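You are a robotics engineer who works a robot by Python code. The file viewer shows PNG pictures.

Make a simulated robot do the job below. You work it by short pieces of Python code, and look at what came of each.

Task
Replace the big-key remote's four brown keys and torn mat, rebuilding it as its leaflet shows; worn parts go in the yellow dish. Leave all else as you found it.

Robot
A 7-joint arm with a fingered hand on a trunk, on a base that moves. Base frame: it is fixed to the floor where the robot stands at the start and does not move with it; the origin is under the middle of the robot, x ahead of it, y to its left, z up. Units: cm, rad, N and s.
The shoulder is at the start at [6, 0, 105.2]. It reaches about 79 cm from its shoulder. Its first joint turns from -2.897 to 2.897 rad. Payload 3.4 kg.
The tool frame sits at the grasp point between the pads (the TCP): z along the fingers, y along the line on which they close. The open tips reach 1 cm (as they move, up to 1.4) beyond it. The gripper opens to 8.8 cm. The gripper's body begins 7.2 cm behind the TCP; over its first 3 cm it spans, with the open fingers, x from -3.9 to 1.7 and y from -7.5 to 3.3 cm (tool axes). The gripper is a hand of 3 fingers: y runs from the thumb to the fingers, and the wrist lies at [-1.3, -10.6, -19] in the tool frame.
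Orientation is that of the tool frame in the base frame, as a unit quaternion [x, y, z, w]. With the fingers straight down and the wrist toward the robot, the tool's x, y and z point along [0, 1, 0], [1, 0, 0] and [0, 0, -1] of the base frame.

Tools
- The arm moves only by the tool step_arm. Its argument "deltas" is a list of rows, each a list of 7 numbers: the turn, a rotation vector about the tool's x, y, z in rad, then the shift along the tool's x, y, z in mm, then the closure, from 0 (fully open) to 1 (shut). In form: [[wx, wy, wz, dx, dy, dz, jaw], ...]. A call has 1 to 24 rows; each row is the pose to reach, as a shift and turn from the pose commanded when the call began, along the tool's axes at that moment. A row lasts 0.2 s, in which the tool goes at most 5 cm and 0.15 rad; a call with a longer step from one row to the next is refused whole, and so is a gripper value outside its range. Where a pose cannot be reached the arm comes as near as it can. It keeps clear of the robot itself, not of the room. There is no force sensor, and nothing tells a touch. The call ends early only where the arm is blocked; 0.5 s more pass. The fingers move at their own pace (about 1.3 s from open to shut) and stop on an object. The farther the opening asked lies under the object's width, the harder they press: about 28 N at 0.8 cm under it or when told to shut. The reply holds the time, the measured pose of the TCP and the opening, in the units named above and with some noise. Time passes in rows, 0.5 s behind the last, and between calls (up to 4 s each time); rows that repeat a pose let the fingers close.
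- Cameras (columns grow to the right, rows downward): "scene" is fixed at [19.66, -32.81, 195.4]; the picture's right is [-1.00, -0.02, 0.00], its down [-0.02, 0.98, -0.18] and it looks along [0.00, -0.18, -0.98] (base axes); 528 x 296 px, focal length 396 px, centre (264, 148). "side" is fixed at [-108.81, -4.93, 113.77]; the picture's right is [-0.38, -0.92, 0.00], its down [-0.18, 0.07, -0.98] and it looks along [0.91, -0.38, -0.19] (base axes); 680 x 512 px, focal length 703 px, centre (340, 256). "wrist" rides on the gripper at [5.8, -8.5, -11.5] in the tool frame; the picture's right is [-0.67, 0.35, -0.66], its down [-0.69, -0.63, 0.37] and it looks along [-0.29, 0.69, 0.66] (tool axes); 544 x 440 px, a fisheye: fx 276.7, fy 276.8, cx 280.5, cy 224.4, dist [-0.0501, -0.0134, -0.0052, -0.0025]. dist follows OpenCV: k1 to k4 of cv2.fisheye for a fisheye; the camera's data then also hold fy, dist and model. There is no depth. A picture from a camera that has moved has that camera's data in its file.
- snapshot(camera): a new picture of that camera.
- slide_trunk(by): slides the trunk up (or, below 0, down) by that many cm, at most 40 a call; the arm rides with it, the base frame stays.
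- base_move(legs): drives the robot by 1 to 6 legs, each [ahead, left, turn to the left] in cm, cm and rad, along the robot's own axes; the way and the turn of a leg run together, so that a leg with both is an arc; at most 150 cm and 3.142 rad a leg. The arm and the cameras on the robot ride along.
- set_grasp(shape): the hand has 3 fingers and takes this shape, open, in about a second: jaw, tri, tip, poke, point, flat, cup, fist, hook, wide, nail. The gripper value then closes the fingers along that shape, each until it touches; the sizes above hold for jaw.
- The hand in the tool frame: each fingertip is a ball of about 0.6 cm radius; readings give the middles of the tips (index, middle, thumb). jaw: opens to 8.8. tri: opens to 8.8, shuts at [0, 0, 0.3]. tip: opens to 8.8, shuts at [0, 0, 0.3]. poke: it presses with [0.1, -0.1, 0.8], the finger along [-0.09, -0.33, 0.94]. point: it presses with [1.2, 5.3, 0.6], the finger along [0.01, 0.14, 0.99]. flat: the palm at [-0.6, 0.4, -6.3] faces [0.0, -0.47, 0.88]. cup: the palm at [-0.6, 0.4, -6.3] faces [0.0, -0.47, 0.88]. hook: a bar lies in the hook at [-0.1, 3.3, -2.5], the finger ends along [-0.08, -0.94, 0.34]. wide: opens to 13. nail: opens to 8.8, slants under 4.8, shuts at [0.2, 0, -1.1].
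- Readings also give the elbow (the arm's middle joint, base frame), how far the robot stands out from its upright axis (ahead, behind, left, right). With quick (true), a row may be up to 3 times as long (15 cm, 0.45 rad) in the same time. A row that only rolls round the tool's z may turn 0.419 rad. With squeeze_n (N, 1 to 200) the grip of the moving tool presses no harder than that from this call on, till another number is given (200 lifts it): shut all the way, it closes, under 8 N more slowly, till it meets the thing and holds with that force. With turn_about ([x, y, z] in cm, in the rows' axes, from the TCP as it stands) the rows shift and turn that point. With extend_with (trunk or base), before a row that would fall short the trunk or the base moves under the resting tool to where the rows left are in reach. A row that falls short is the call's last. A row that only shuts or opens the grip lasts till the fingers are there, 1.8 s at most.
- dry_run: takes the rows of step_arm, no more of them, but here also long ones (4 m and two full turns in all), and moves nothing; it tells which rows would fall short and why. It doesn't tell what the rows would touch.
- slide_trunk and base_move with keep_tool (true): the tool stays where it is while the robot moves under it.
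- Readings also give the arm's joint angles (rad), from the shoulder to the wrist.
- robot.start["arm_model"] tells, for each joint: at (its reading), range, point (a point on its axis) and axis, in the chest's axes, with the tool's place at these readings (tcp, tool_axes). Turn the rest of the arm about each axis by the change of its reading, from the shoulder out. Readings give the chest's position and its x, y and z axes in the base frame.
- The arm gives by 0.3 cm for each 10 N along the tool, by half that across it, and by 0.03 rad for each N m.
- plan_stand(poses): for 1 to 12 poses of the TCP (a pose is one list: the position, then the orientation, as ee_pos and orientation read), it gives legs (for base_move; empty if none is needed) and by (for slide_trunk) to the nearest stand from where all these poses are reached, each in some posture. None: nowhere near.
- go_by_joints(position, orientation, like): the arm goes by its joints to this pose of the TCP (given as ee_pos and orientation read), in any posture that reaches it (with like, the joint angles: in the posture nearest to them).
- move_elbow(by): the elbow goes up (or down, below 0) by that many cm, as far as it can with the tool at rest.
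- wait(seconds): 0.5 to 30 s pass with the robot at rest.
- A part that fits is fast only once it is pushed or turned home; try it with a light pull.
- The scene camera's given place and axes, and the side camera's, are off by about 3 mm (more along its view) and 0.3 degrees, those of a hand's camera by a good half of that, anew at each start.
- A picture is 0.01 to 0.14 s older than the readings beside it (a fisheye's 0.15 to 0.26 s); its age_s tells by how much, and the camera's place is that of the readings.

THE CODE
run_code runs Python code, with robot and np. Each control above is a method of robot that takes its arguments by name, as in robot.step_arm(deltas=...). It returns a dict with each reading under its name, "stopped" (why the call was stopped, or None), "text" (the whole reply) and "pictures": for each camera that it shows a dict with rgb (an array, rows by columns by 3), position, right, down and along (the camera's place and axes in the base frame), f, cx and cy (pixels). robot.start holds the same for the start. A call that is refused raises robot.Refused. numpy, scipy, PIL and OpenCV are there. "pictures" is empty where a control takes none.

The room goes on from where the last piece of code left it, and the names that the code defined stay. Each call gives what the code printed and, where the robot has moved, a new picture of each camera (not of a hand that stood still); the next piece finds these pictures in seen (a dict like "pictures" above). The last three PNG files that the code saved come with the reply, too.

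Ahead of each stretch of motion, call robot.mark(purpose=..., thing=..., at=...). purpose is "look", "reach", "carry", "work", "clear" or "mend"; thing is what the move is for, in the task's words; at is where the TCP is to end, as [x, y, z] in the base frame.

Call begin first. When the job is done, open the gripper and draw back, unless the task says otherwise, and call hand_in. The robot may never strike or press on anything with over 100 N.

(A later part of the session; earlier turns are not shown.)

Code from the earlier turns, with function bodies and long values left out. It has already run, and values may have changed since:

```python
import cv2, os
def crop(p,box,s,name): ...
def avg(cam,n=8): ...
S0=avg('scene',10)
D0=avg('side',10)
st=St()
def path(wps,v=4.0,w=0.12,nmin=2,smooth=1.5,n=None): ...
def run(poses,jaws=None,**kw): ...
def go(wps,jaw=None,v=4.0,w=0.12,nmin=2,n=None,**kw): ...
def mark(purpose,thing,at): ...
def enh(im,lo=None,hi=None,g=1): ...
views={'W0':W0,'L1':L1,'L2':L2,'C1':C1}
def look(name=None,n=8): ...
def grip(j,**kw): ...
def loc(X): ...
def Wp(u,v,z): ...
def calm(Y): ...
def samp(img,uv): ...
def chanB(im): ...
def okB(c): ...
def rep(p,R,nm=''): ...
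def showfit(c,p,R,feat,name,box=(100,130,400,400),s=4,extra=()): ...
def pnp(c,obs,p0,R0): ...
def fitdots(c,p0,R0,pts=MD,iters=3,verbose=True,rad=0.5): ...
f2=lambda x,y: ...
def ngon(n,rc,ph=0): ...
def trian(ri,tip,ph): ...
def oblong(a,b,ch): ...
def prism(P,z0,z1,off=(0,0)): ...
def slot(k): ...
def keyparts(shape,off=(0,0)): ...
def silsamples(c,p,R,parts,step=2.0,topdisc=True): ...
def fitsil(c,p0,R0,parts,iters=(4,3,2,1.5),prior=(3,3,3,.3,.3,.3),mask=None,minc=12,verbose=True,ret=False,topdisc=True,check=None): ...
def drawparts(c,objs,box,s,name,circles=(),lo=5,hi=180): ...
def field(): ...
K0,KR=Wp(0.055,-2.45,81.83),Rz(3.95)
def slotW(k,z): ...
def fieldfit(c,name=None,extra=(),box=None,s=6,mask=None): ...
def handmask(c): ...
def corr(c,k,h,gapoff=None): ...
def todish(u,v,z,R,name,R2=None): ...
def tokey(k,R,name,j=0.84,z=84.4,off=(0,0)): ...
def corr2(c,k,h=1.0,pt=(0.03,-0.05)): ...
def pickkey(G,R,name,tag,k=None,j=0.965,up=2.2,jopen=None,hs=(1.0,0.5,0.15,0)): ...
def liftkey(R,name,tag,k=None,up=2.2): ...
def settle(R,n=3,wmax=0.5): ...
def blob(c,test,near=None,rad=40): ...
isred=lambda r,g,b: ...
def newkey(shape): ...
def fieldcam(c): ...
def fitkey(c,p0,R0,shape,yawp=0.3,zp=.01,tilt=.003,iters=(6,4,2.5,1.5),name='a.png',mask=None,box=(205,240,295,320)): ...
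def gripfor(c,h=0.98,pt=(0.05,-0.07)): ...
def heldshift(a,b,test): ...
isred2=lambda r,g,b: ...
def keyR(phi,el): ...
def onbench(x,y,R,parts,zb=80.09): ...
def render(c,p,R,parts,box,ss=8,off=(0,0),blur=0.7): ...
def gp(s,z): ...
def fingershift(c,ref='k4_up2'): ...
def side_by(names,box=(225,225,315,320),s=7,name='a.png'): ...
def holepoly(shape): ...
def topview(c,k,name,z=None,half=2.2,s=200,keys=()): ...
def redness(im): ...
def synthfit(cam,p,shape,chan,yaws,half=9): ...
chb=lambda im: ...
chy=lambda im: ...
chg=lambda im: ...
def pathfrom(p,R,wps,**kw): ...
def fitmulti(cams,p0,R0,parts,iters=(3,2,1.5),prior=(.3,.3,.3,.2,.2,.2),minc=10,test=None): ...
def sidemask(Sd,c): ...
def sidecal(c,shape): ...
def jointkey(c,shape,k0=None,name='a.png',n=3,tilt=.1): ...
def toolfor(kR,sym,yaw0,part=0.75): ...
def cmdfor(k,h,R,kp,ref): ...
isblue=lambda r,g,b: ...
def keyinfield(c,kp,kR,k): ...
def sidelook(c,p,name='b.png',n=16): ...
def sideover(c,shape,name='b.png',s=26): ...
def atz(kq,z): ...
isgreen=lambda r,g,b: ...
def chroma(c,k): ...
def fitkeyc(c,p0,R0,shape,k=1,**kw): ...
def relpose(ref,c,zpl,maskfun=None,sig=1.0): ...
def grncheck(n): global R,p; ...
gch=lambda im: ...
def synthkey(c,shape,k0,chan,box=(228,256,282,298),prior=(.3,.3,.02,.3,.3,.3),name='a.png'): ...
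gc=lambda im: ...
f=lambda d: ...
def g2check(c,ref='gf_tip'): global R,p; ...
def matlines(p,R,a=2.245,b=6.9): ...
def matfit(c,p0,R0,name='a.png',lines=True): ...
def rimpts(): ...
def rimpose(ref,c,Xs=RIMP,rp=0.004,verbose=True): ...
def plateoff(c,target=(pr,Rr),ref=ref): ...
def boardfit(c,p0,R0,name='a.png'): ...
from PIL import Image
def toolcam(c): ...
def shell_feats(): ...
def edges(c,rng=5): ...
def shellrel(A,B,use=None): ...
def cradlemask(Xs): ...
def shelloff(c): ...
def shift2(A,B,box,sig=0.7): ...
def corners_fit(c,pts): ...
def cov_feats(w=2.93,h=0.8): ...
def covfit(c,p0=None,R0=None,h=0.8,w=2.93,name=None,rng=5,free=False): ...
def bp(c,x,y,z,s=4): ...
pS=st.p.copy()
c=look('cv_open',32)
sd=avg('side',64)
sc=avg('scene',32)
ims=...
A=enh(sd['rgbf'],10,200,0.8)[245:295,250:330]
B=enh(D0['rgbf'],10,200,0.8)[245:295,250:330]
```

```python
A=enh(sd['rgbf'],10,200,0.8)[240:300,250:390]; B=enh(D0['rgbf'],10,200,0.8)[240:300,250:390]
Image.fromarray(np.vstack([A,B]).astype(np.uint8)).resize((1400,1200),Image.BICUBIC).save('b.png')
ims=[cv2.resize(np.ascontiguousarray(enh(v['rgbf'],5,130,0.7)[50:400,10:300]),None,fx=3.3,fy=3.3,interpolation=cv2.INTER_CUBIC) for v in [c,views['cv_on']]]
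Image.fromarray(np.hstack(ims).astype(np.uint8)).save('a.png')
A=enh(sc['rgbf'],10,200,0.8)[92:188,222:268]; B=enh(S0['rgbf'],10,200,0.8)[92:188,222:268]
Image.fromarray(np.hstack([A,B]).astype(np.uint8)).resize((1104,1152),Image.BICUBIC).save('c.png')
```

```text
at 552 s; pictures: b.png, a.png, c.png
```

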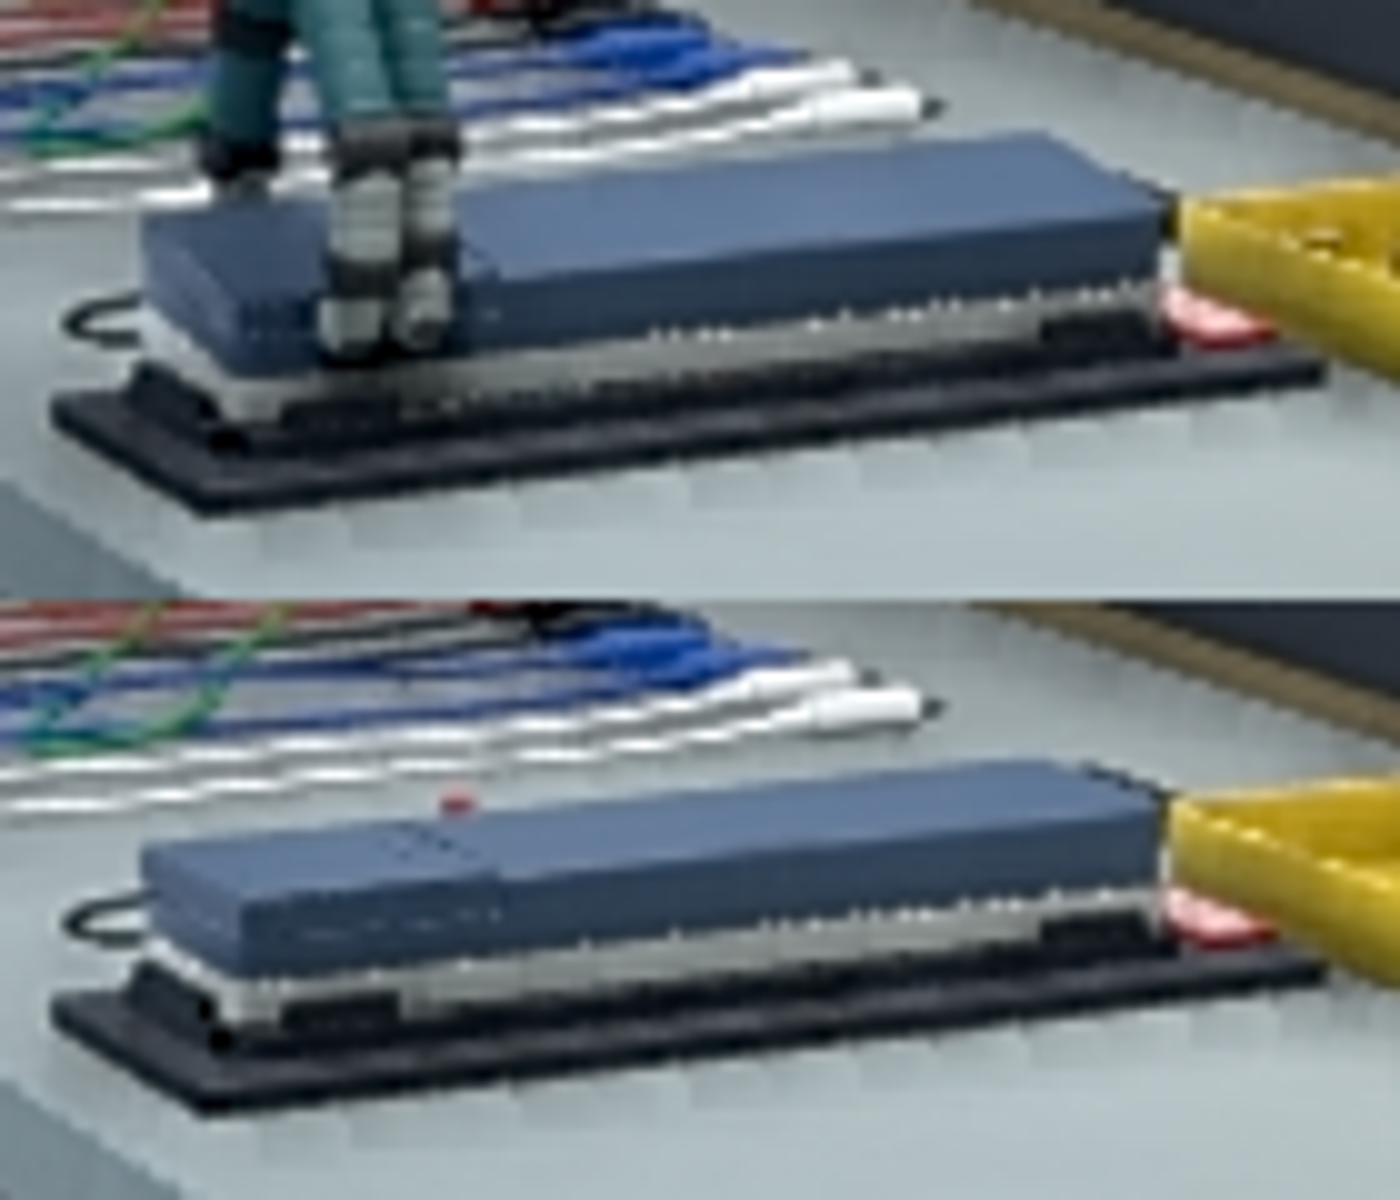

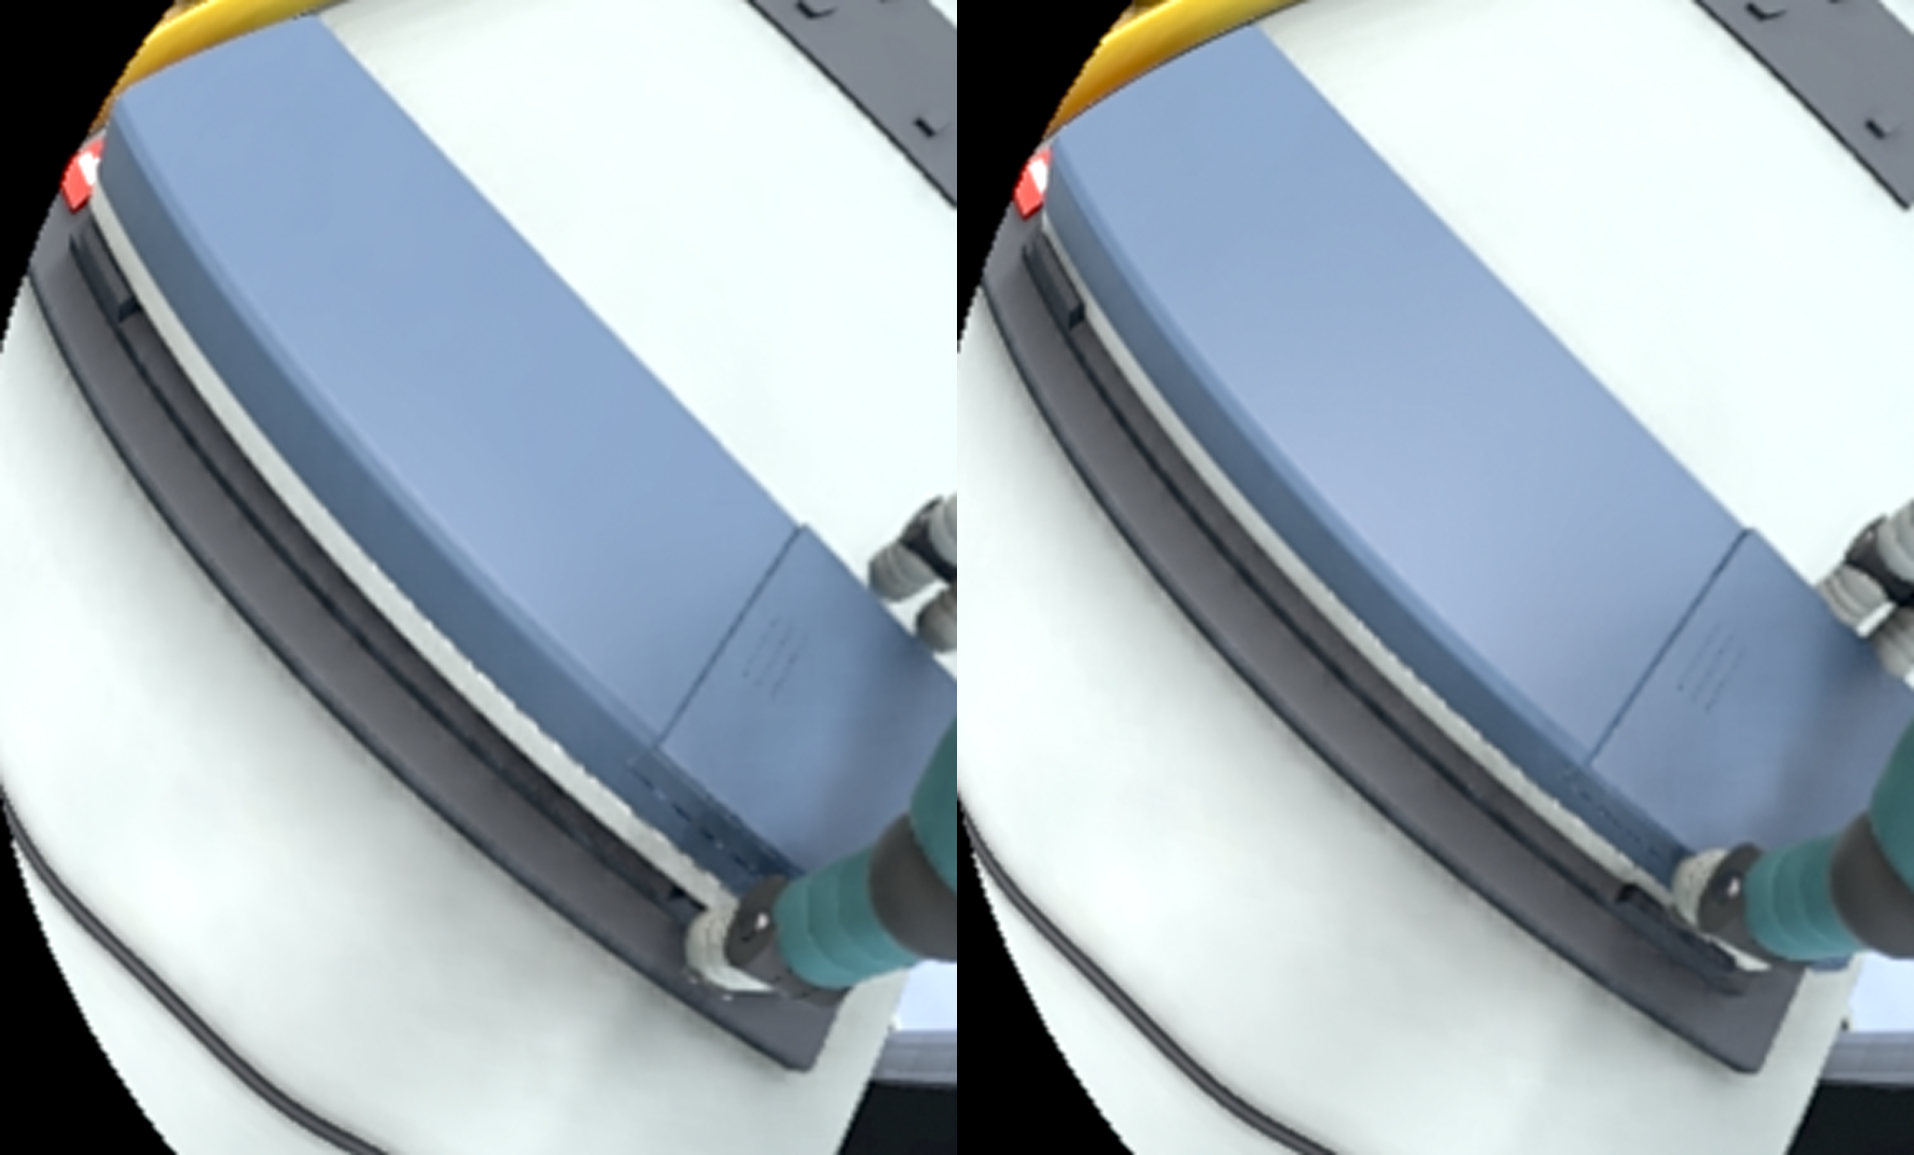

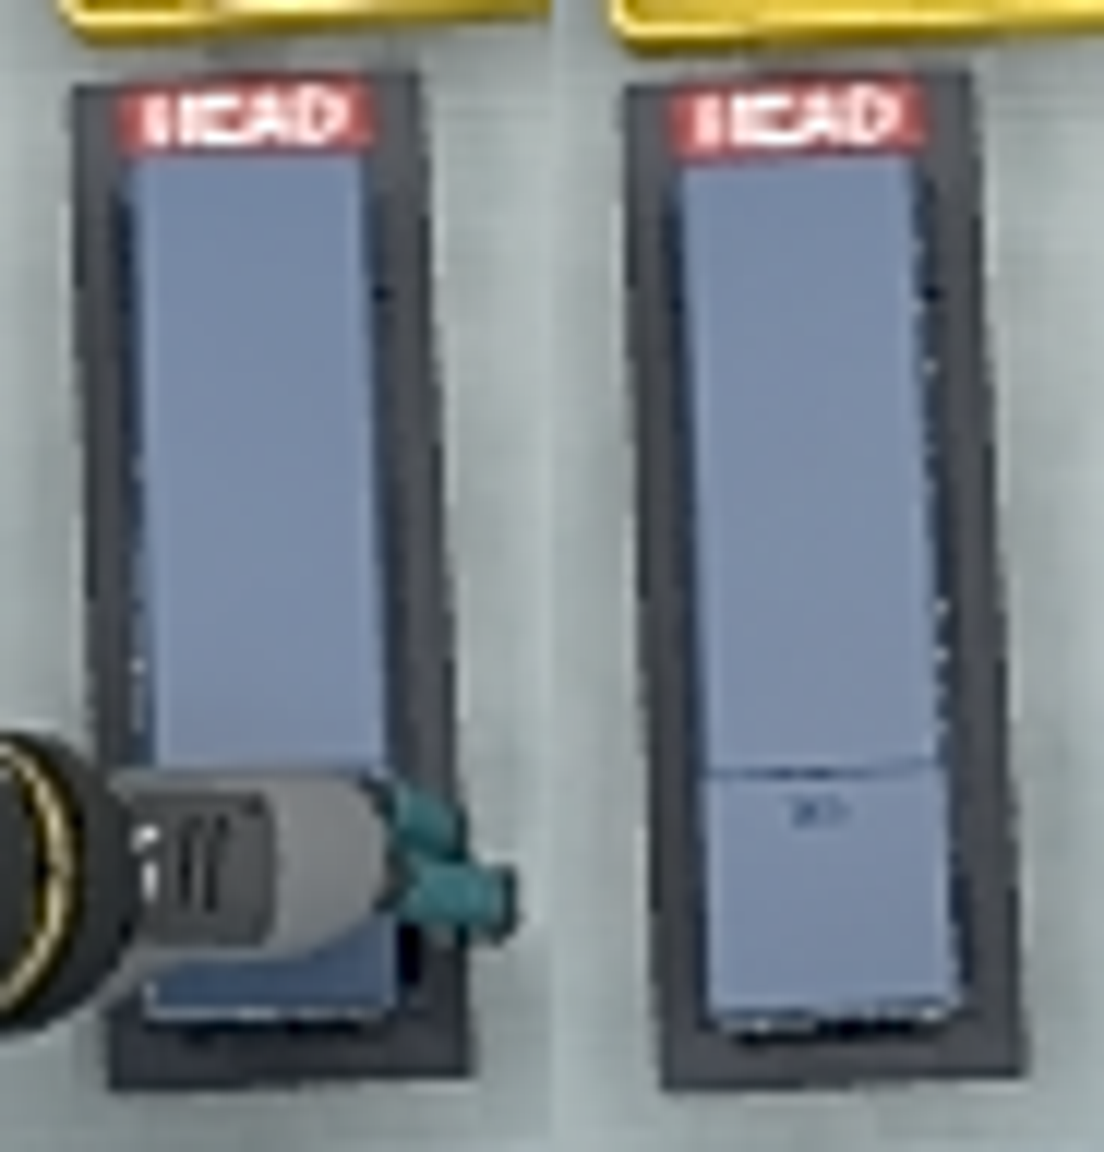

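```python
pN=st.p+KR@np.array([-1.05,0,0])
mark('mend','big-key remote',pN)
r=go([(pN,None)],v=0.22)
c=look('nudge',12)
sd=avg('side',32)
print(loc(calm(c)['tool'][0]))
A=enh(sd['rgbf'],10,200,0.8)[240:300,250:390]; B=enh(D0['rgbf'],10,200,0.8)[240:300,250:390]
Image.fromarray(np.vstack([A,B]).astype(np.uint8)).resize((1400,1200),Image.BICUBIC).save('b.png')
crop(enh(c['rgbf'],5,150,0.7),(130,190,330,400),5,'a.png')
```

```text
t 553.9 p [ 24.05 -48.07  84.07] err [-0.07   0.014  0.02 ] rerr [ 0.003 -0.003  0.002] yaw -176.4 w 7.04 stop None q [-1.819, 0.935, -1.286, 2.334, 0.422, 0.901, 1.733] chest [16.6, -17.05, 105.13]
cam-tool [ 23.965 -48.018  83.94 ] err [-0.155  0.066 -0.11 ] rot [-0.     0.     0.002] tips [[0.51, 4.12, 0.3], [-0.97, 4.05, 0.32], [-0.02, -4.38, 0.16]]
[-0.979  7.743 84.005]
at 558 s; pictures: scene, wrist, side, b.png, a.png
```

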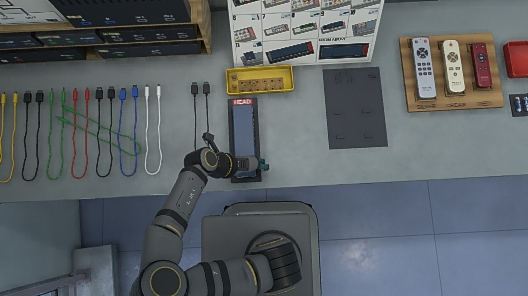

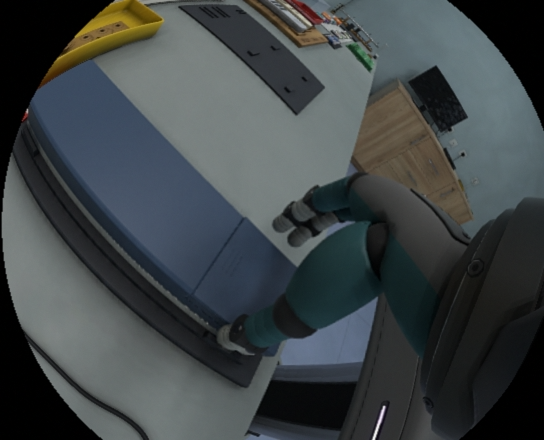

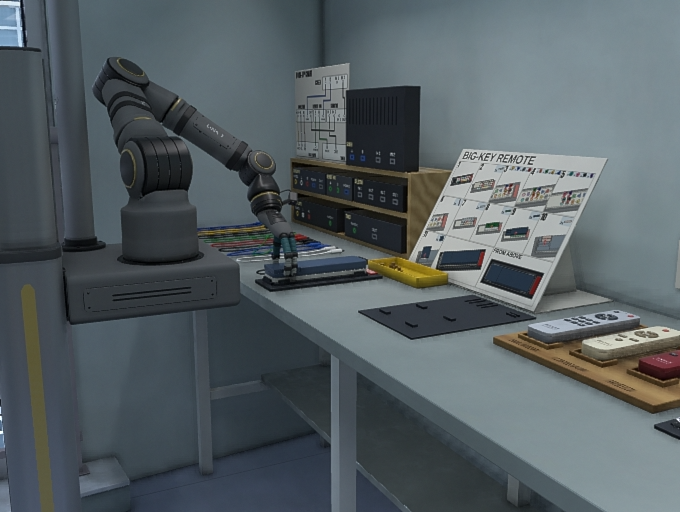

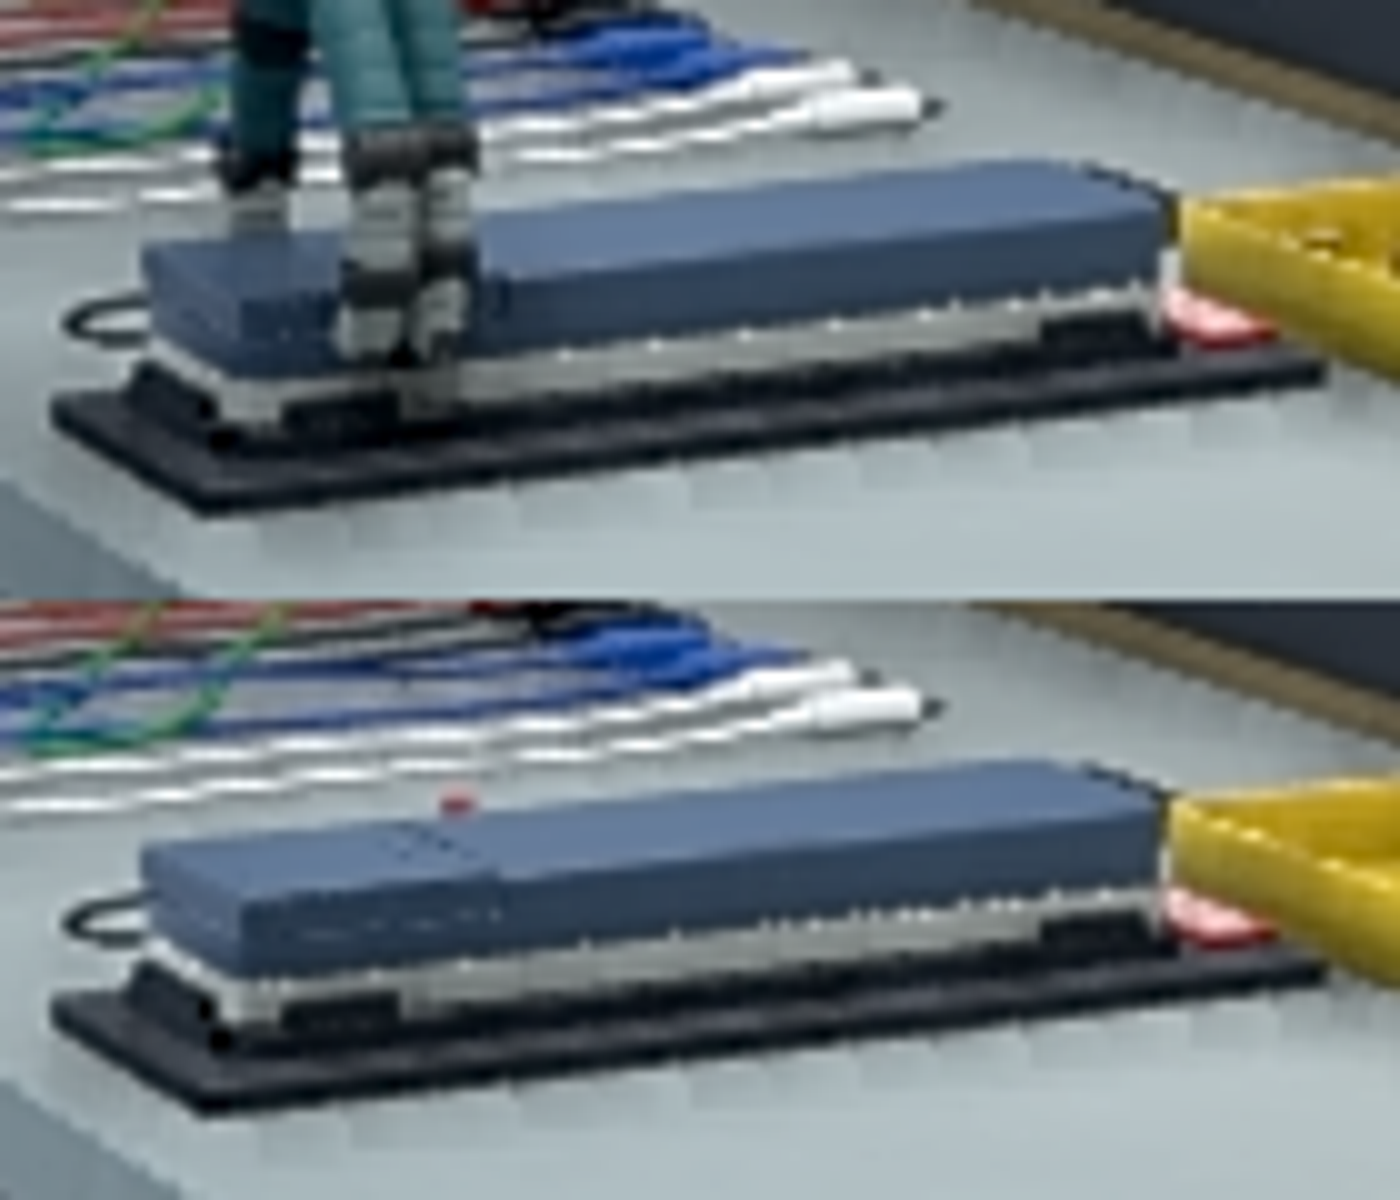

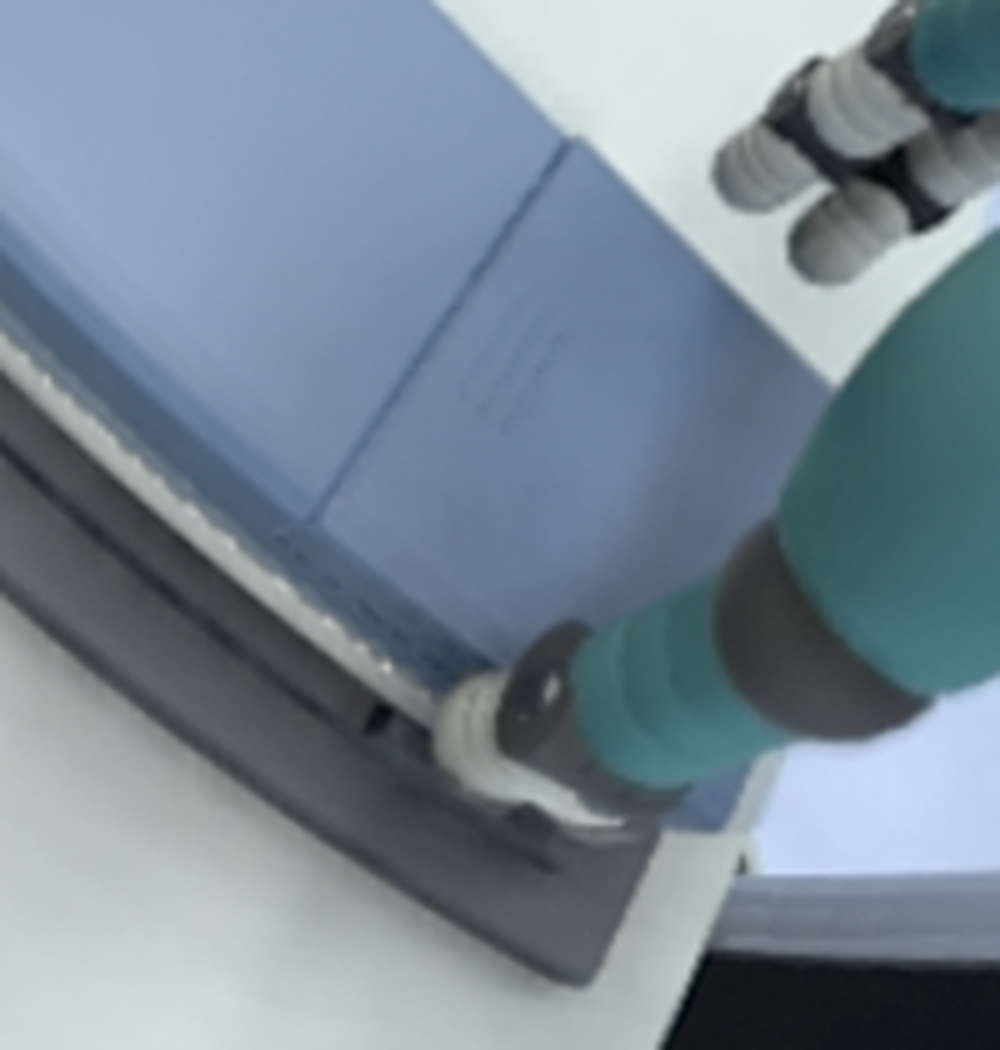

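```python
pT=Wp(0.10,7.68,84.42)
mark('work','battery cover',pT+np.array([0,0,0.35]))
r=go([(pT,None)],v=0.4)
r=grip(1.0,squeeze_n=6)
c=look('cv_test0',8); sd0=avg('side',16)
r=go([(pT+np.array([0,0,0.35]),None)],v=0.2,squeeze_n=6)
c=look('cv_test1',8); sd=avg('side',24)
print(loc(calm(views['cv_test0'])['tool'][0]),loc(calm(c)['tool'][0]))
A=enh(sd['rgbf'],10,200,0.8)[245:295,250:330]; B=enh(sd0['rgbf'],10,200,0.8)[245:295,250:330]
Image.fromarray(np.vstack([A,B]).astype(np.uint8)).resize((960,1200),Image.BICUBIC).save('b.png')
ims=[cv2.resize(np.ascontiguousarray(enh(v['rgbf'],10,140,0.8)[200:380,170:290]),None,fx=5,fy=5,interpolation=cv2.INTER_CUBIC) for v in [c,views['cv_test0'],views['C6']]]
Image.fromarray(np.hstack(ims).astype(np.uint8)).save('a.png')
```

```text
t 559.4 p [ 24.83 -48.13  84.32] err [-0.258 -0.093 -0.1  ] rerr [ 0.003 -0.003  0.002] yaw -176.4 w 7.13 stop None q [-1.834, 0.937, -1.29, 2.311, 0.421, 0.932, 1.752] chest [16.57, -17.06, 105.13]
t 560.8 p [ 24.81 -48.08  84.31] err [-0.278 -0.043 -0.11 ] rerr [ 0.003 -0.003  0.002] yaw -176.4 w 5.24 stop None q [-1.836, 0.937, -1.29, 2.314, 0.421, 0.93, 1.752] chest [16.56, -17.06, 105.13]
cam-tool [ 24.869 -48.023  84.155] err [-0.219  0.014 -0.265] rot [0.001 0.001 0.002] tips [[0.52, 3.09, 0.39], [-0.93, 3.26, 0.26], [-0.02, -3.41, 0.17]]
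t 580.9 p [ 24.85 -48.12  84.65] err [-0.238 -0.083 -0.12 ] rerr [ 0.003 -0.003  0.002] yaw -176.4 w 4.37 stop None q [-1.841, 0.934, -1.302, 2.311, 0.412, 0.942, 1.752] chest [16.54, -17.05, 105.13]
cam-tool [ 24.891 -48.127  84.723] err [-0.197 -0.09  -0.047] rot [-0.002  0.002  0.002] tips [[0.53, 2.73, 0.38], [-0.93, 2.92, 0.4], [-0.02, -2.81, 0.3]]
[-0.149  7.681 84.232] [-0.122  7.608 84.687]
at 596 s; pictures: scene, wrist, side, b.png, a.png
```

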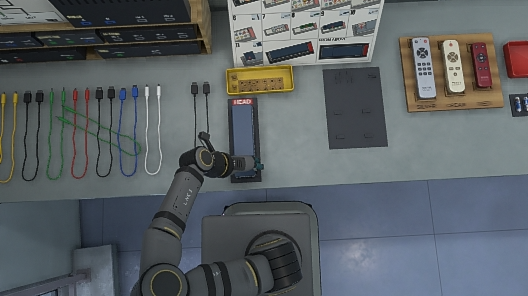

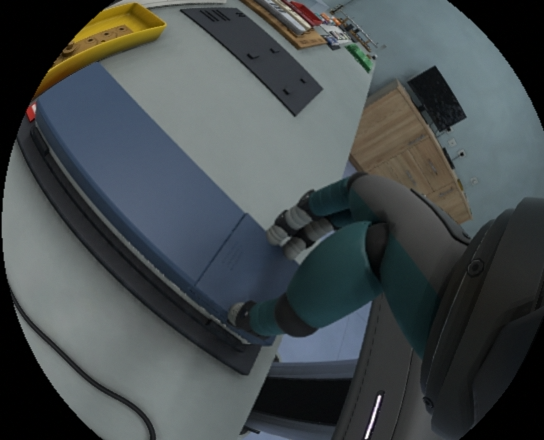

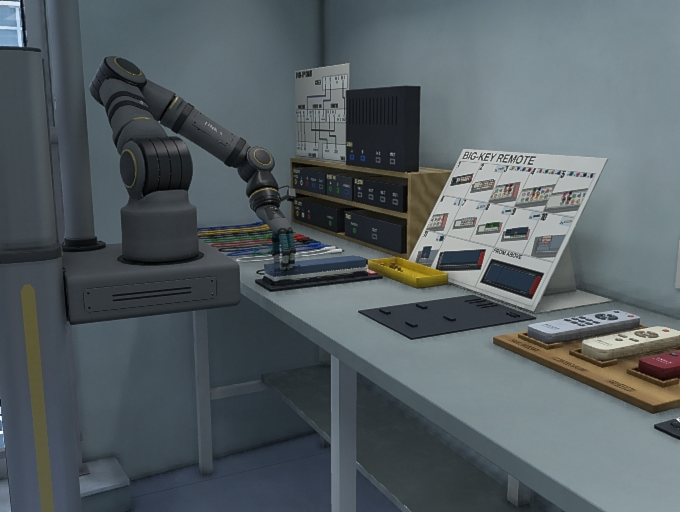

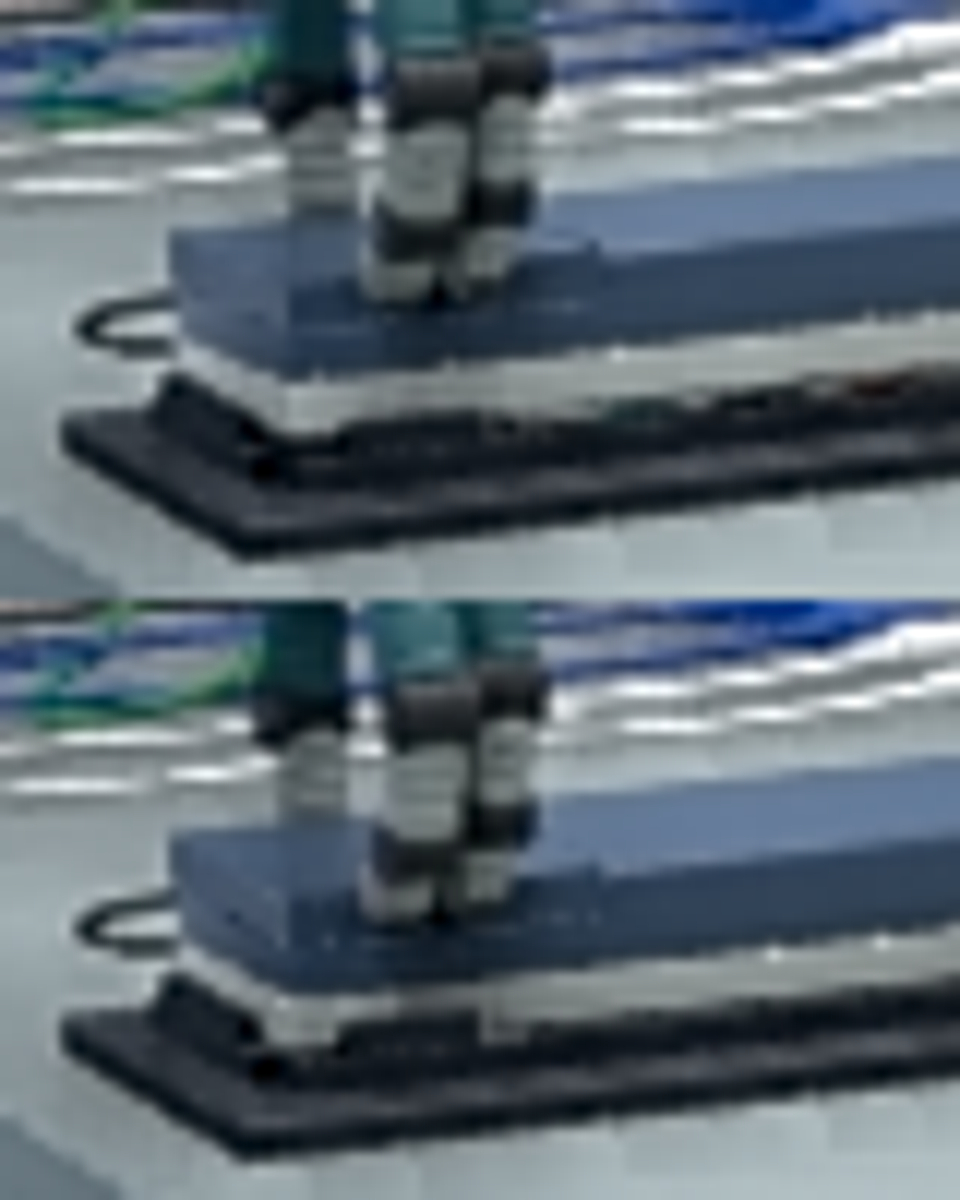

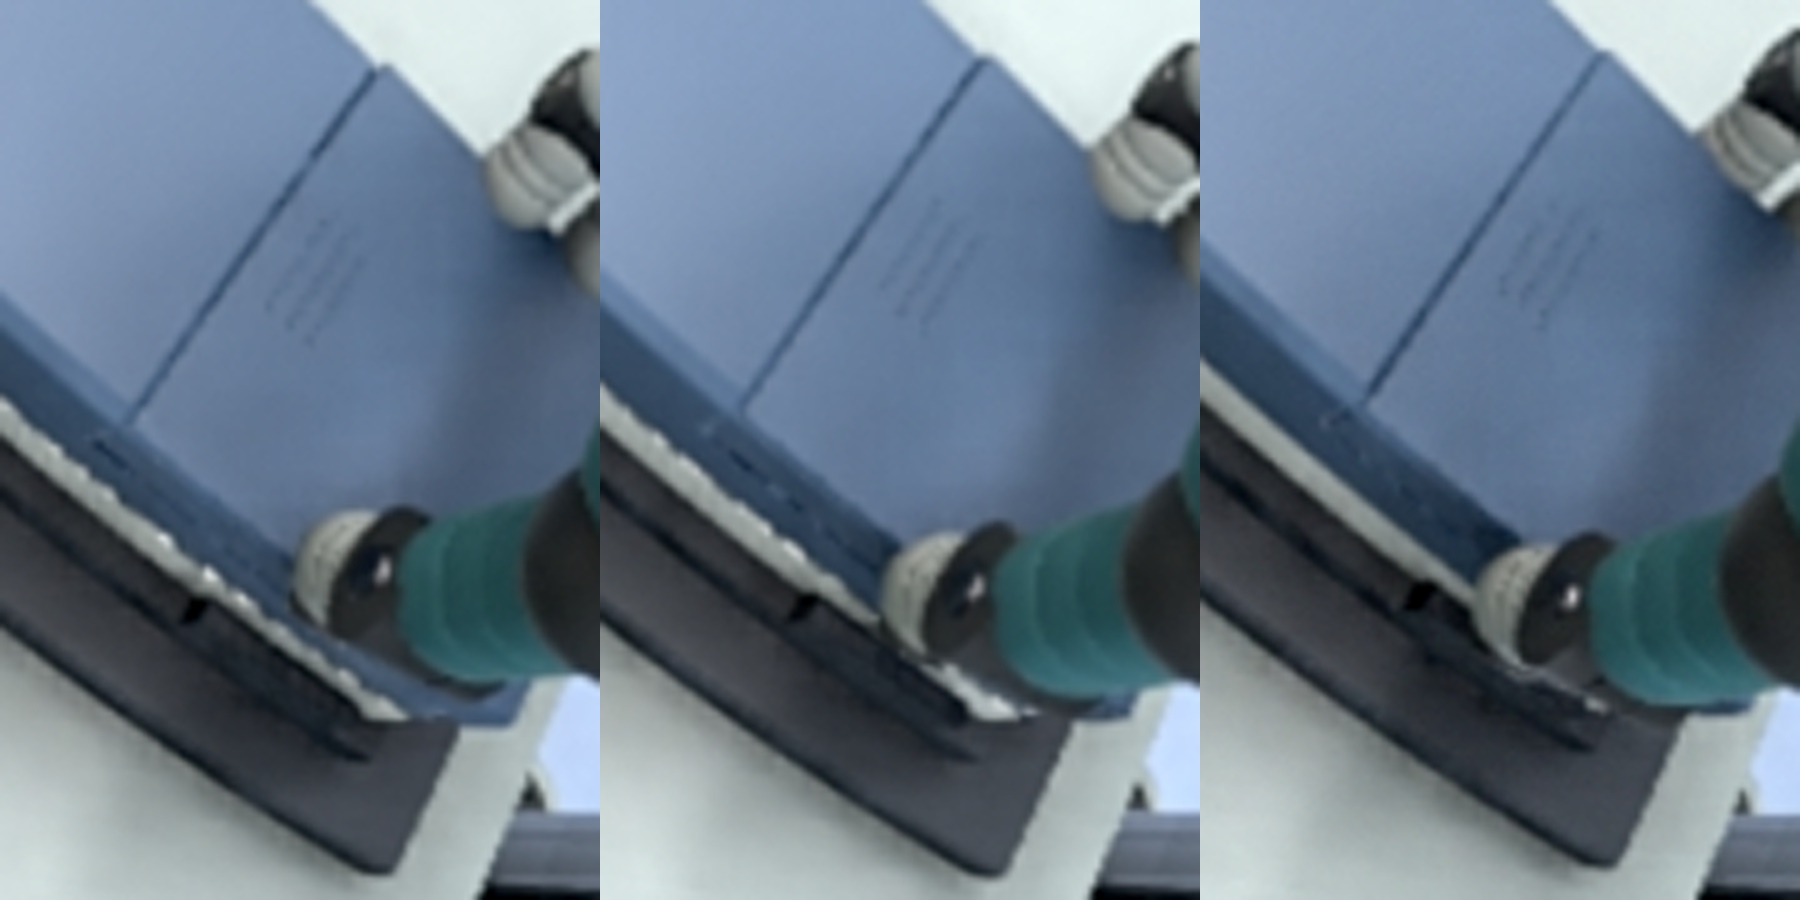

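```python
pP=np.r_[pT[:2],83.9]
mark('work','battery cover',pP)
r=go([(pP,None)],v=0.25,squeeze_n=6)
mark('clear','battery cover',pT)
ps=path([(pT,None)],v=0.3)
r=run(ps)
r=grip(0.2)
c=look('cv_open2',24); sd=avg('side',32)
ims=[cv2.resize(np.ascontiguousarray(enh(v['rgbf'],10,140,0.8)[200:330,170:290]),None,fx=7,fy=7,interpolation=cv2.INTER_CUBIC) for v in [c,views['C2']]]
Image.fromarray(np.hstack(ims).astype(np.uint8)).save('a.png')
A=enh(sd['rgbf'],10,200,0.8)[240:300,250:390]; B=enh(D0['rgbf'],10,200,0.8)[240:300,250:390]
Image.fromarray(np.vstack([A,B]).astype(np.uint8)).resize((1400,1200),Image.BICUBIC).save('b.png')
for nm,box in [('cover tail',(261,262,270,272)),('head top corner',(345,253,366,267)),('seam head',(335,266,352,274)),('seam tail',(268,273,296,281))]: print(nm,shift2(D0,sd,box))
```

```text
t 598.0 p [ 24.89 -48.02  84.34] err [-0.198  0.017  0.44 ] rerr [0.014 0.003 0.004] yaw -176.5 w 4.52 stop None q [-1.831, 0.927, -1.295, 2.316, 0.422, 0.925, 1.747] chest [16.56, -17.01, 105.19]
t 599.5 p [ 25.02 -48.02  84.48] err [-0.068  0.017  0.06 ] rerr [0.008 0.003 0.002] yaw -176.4 w 4.42 stop None q [-1.84, 0.93, -1.299, 2.314, 0.417, 0.932, 1.751] chest [16.56, -17.13, 105.14]
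t 601.5 p [ 25.08 -47.88  84.27] err [-0.008  0.157 -0.15 ] rerr [0.001 0.001 0.001] yaw -176.4 w 7.19 stop None q [-1.838, 0.937, -1.29, 2.313, 0.421, 0.934, 1.756] chest [16.59, -17.13, 105.27]
cam-tool [ 24.89  -47.992  84.188] err [-0.198  0.045 -0.232] rot [ 0.001  0.002 -0.001] tips [[0.5, 4.14, 0.42], [-0.82, 4.12, 0.29], [0.01, -4.3, 0.15]]
cover tail [ 0.05 -0.03  1.14]
head top corner [ 0.   -0.02  1.01]
seam head [-0.01  0.03  1.02]
seam tail [ 0.22 -0.04  1.2 ]
at 601 s; pictures: scene, wrist, side, a.png, b.png
```

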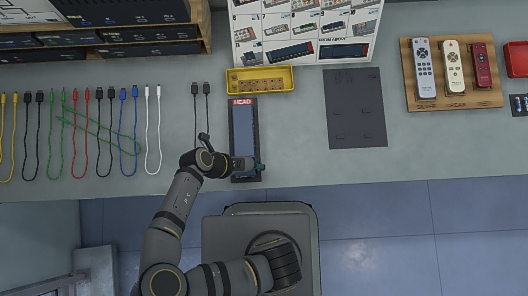

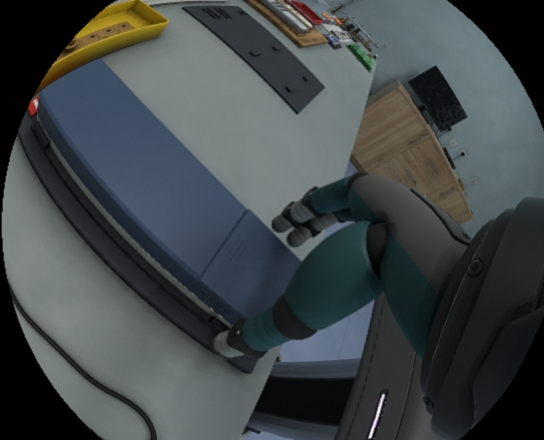

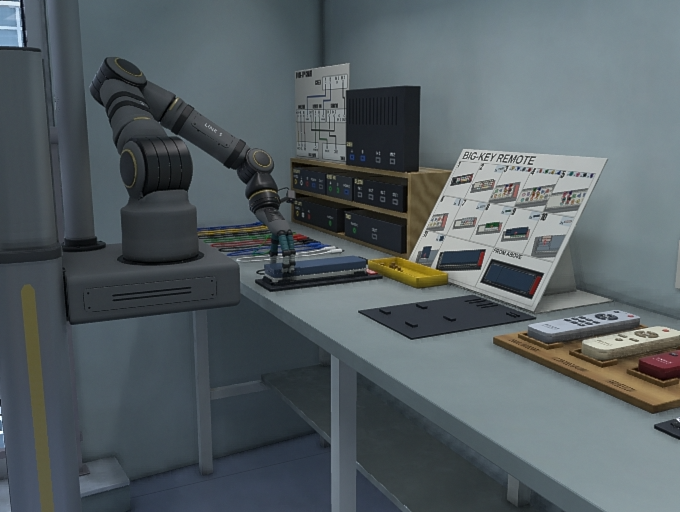

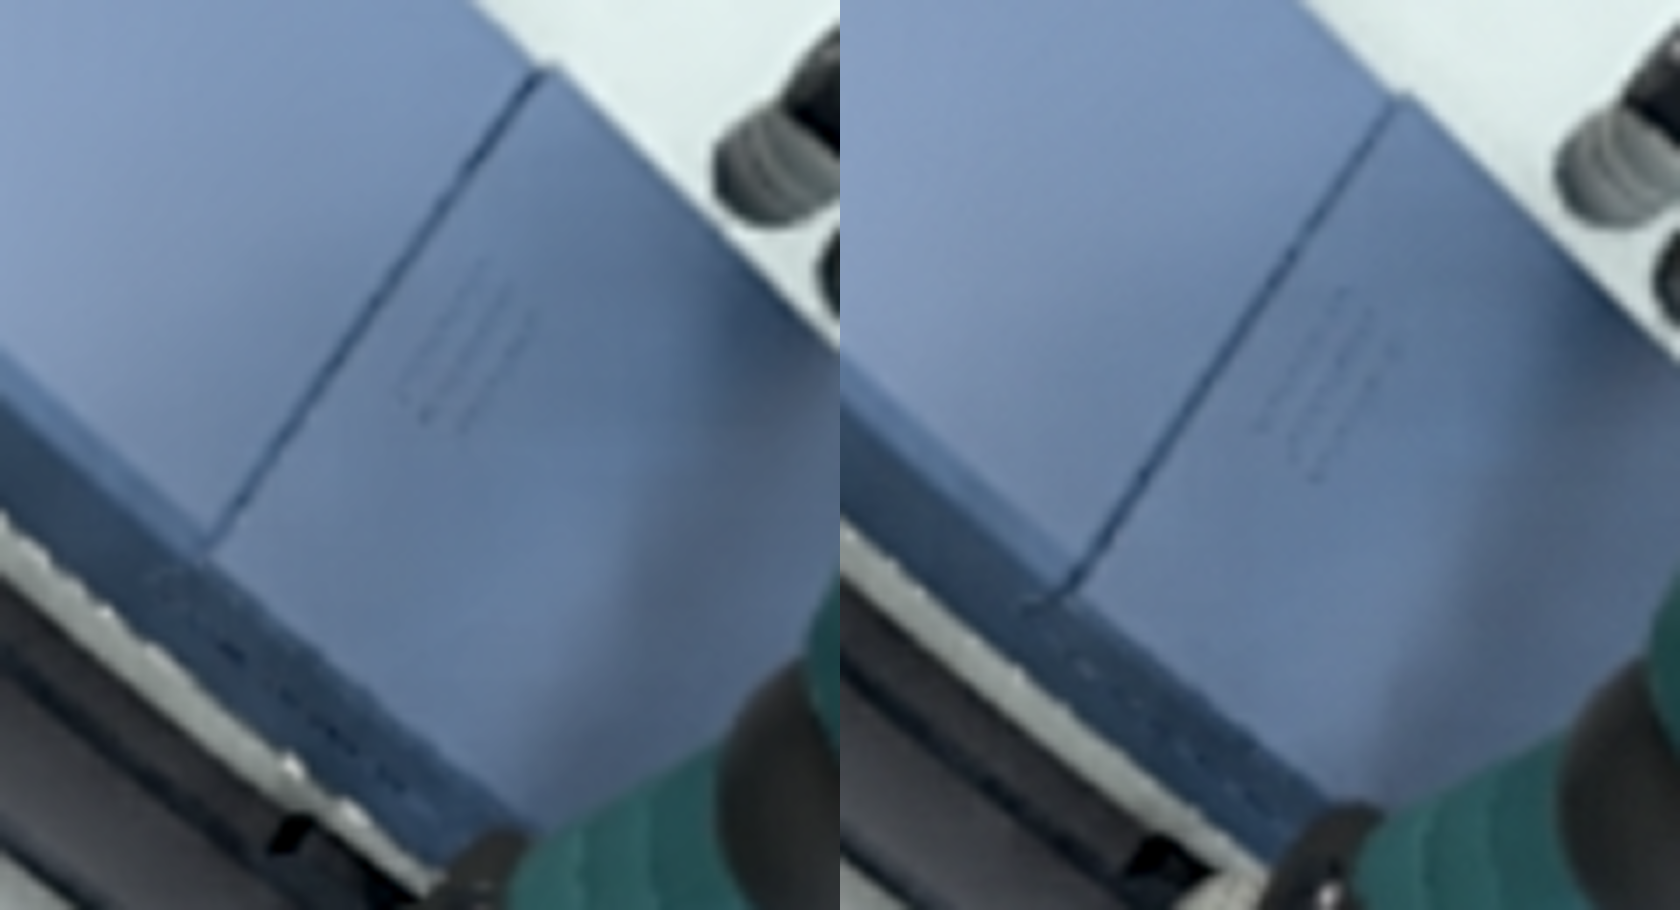

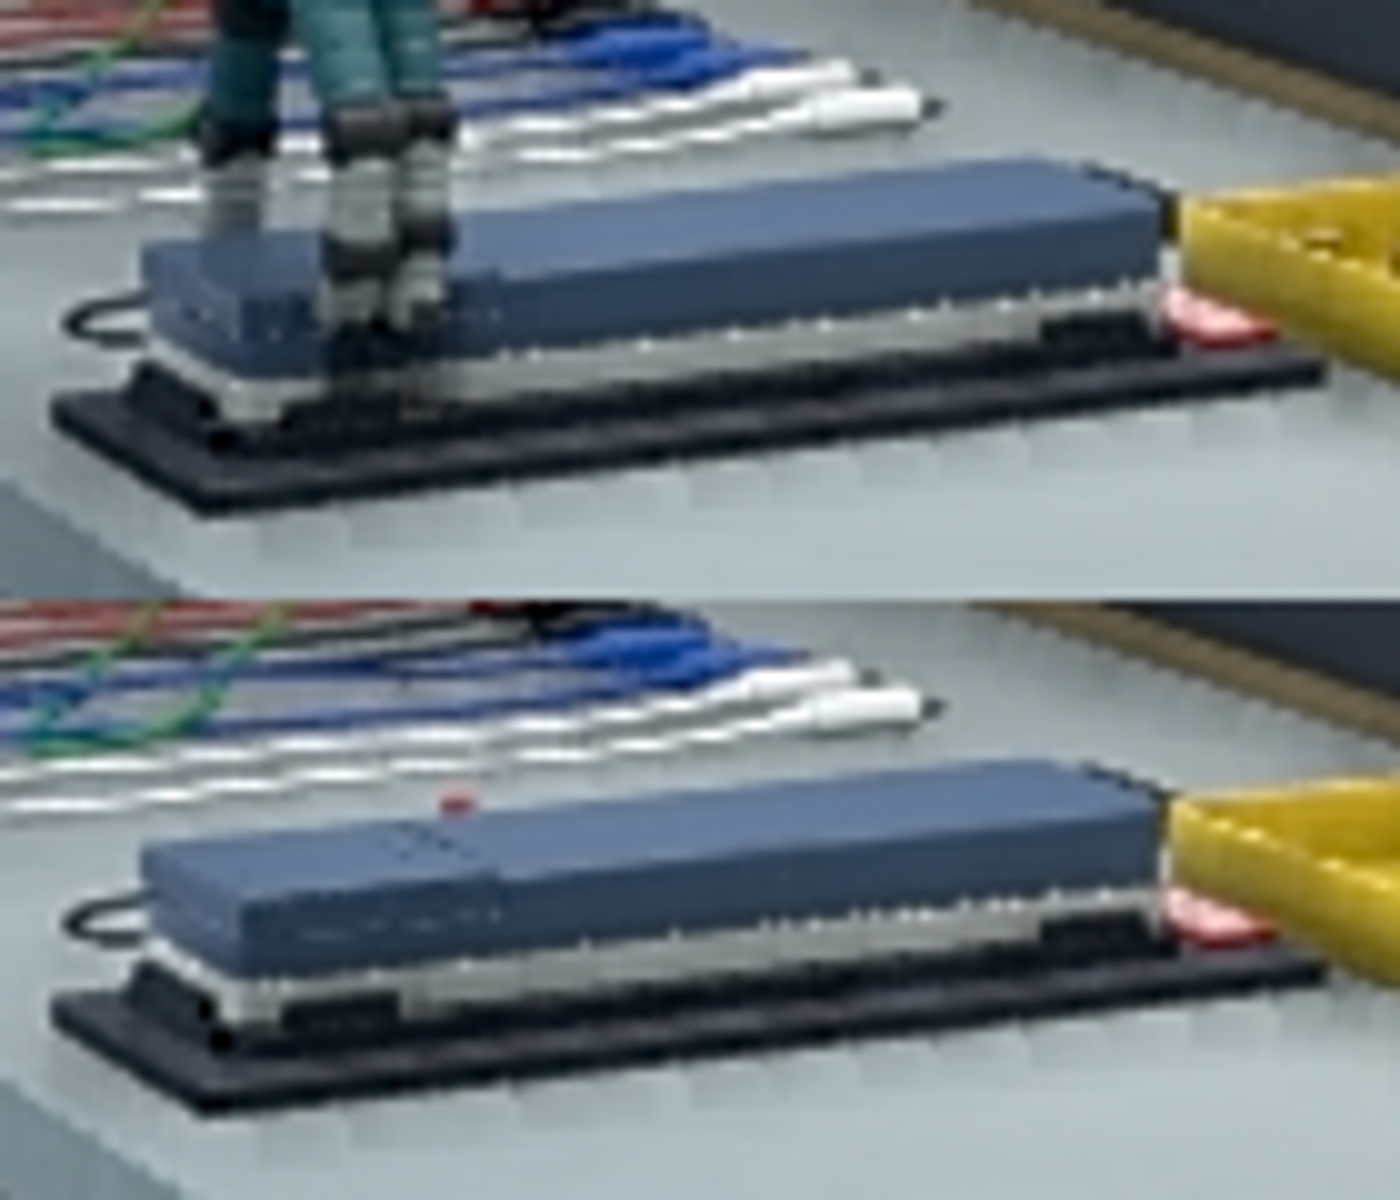

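```python
pE=np.array([34.0,-48.5,97.0])
mark('clear','big-key remote',pE)
ps=path([(st.p+np.array([0.2,0,3.0]),None),(pE,None)],v=3.0); n=len(ps)
r=run(ps,list(np.interp(np.arange(n),[0,3,n],[0.2,0.0,0.0])))
c=look('final',12); sd=avg('side',48); sc=avg('scene',48)
Image.fromarray(np.vstack([enh(sc['rgbf'],5,230,0.9)[:215],enh(S0['rgbf'],5,230,0.9)[:215]]).astype(np.uint8)).resize((1584,1290),Image.BICUBIC).save('a.png')
A=enh(sd['rgbf'],10,200,0.8)[240:300,250:390]; B=enh(D0['rgbf'],10,200,0.8)[240:300,250:390]
Image.fromarray(np.vstack([A,B]).astype(np.uint8)).resize((1400,1200),Image.BICUBIC).save('b.png')
Image.fromarray(enh(c['rgbf'],5,200,0.8).astype(np.uint8)).resize((1360,1100),Image.BICUBIC).save('c.png')
for nm,box in [('cover tail',(261,262,270,272)),('cover top',(268,260,296,273)),('cover step',(294,264,305,273)),('head top corner',(345,253,366,267)),('seam head',(335,266,352,274)),('seam tail',(268,273,296,281))]: print(nm,shift2(D0,sd,box))
for nm,box in [('head end',(230,102,256,110)),('cover seam',(232,152,260,163)),('tail',(232,172,260,181))]: print(nm,shift2(S0,sc,box))
```

```text
t 604.0 p [ 33.77 -48.38  96.82] err [-0.23  0.12 -0.18] rerr [0.001 0.001 0.001] yaw -176.4 w 7.97 stop None q [-1.955, 0.574, -1.354, 1.962, 0.009, 1.398, 2.084] chest [16.59, -17.13, 105.24]
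cam-tool [ 33.9   -48.329  96.827] err [-0.1    0.171 -0.173] rot [-0.     0.     0.003] tips [[0.49, 5.0, 0.18], [-0.97, 5.05, 0.28], [0.01, -4.99, 0.15]]
cover tail [ 0.03 -0.01  1.04]
cover top [0.01 0.01 1.02]
cover step [0.03 0.   0.97]
head top corner [ 0.   -0.    1.01]
seam head [0.01 0.02 1.02]
seam tail [0.02 0.   0.92]
head end [-0.01  0.03  0.99]
cover seam [0.01 0.01 0.99]
tail [0.01 0.02 1.04]
at 686 s; pictures: scene, wrist, side, a.png, b.png, c.png
```

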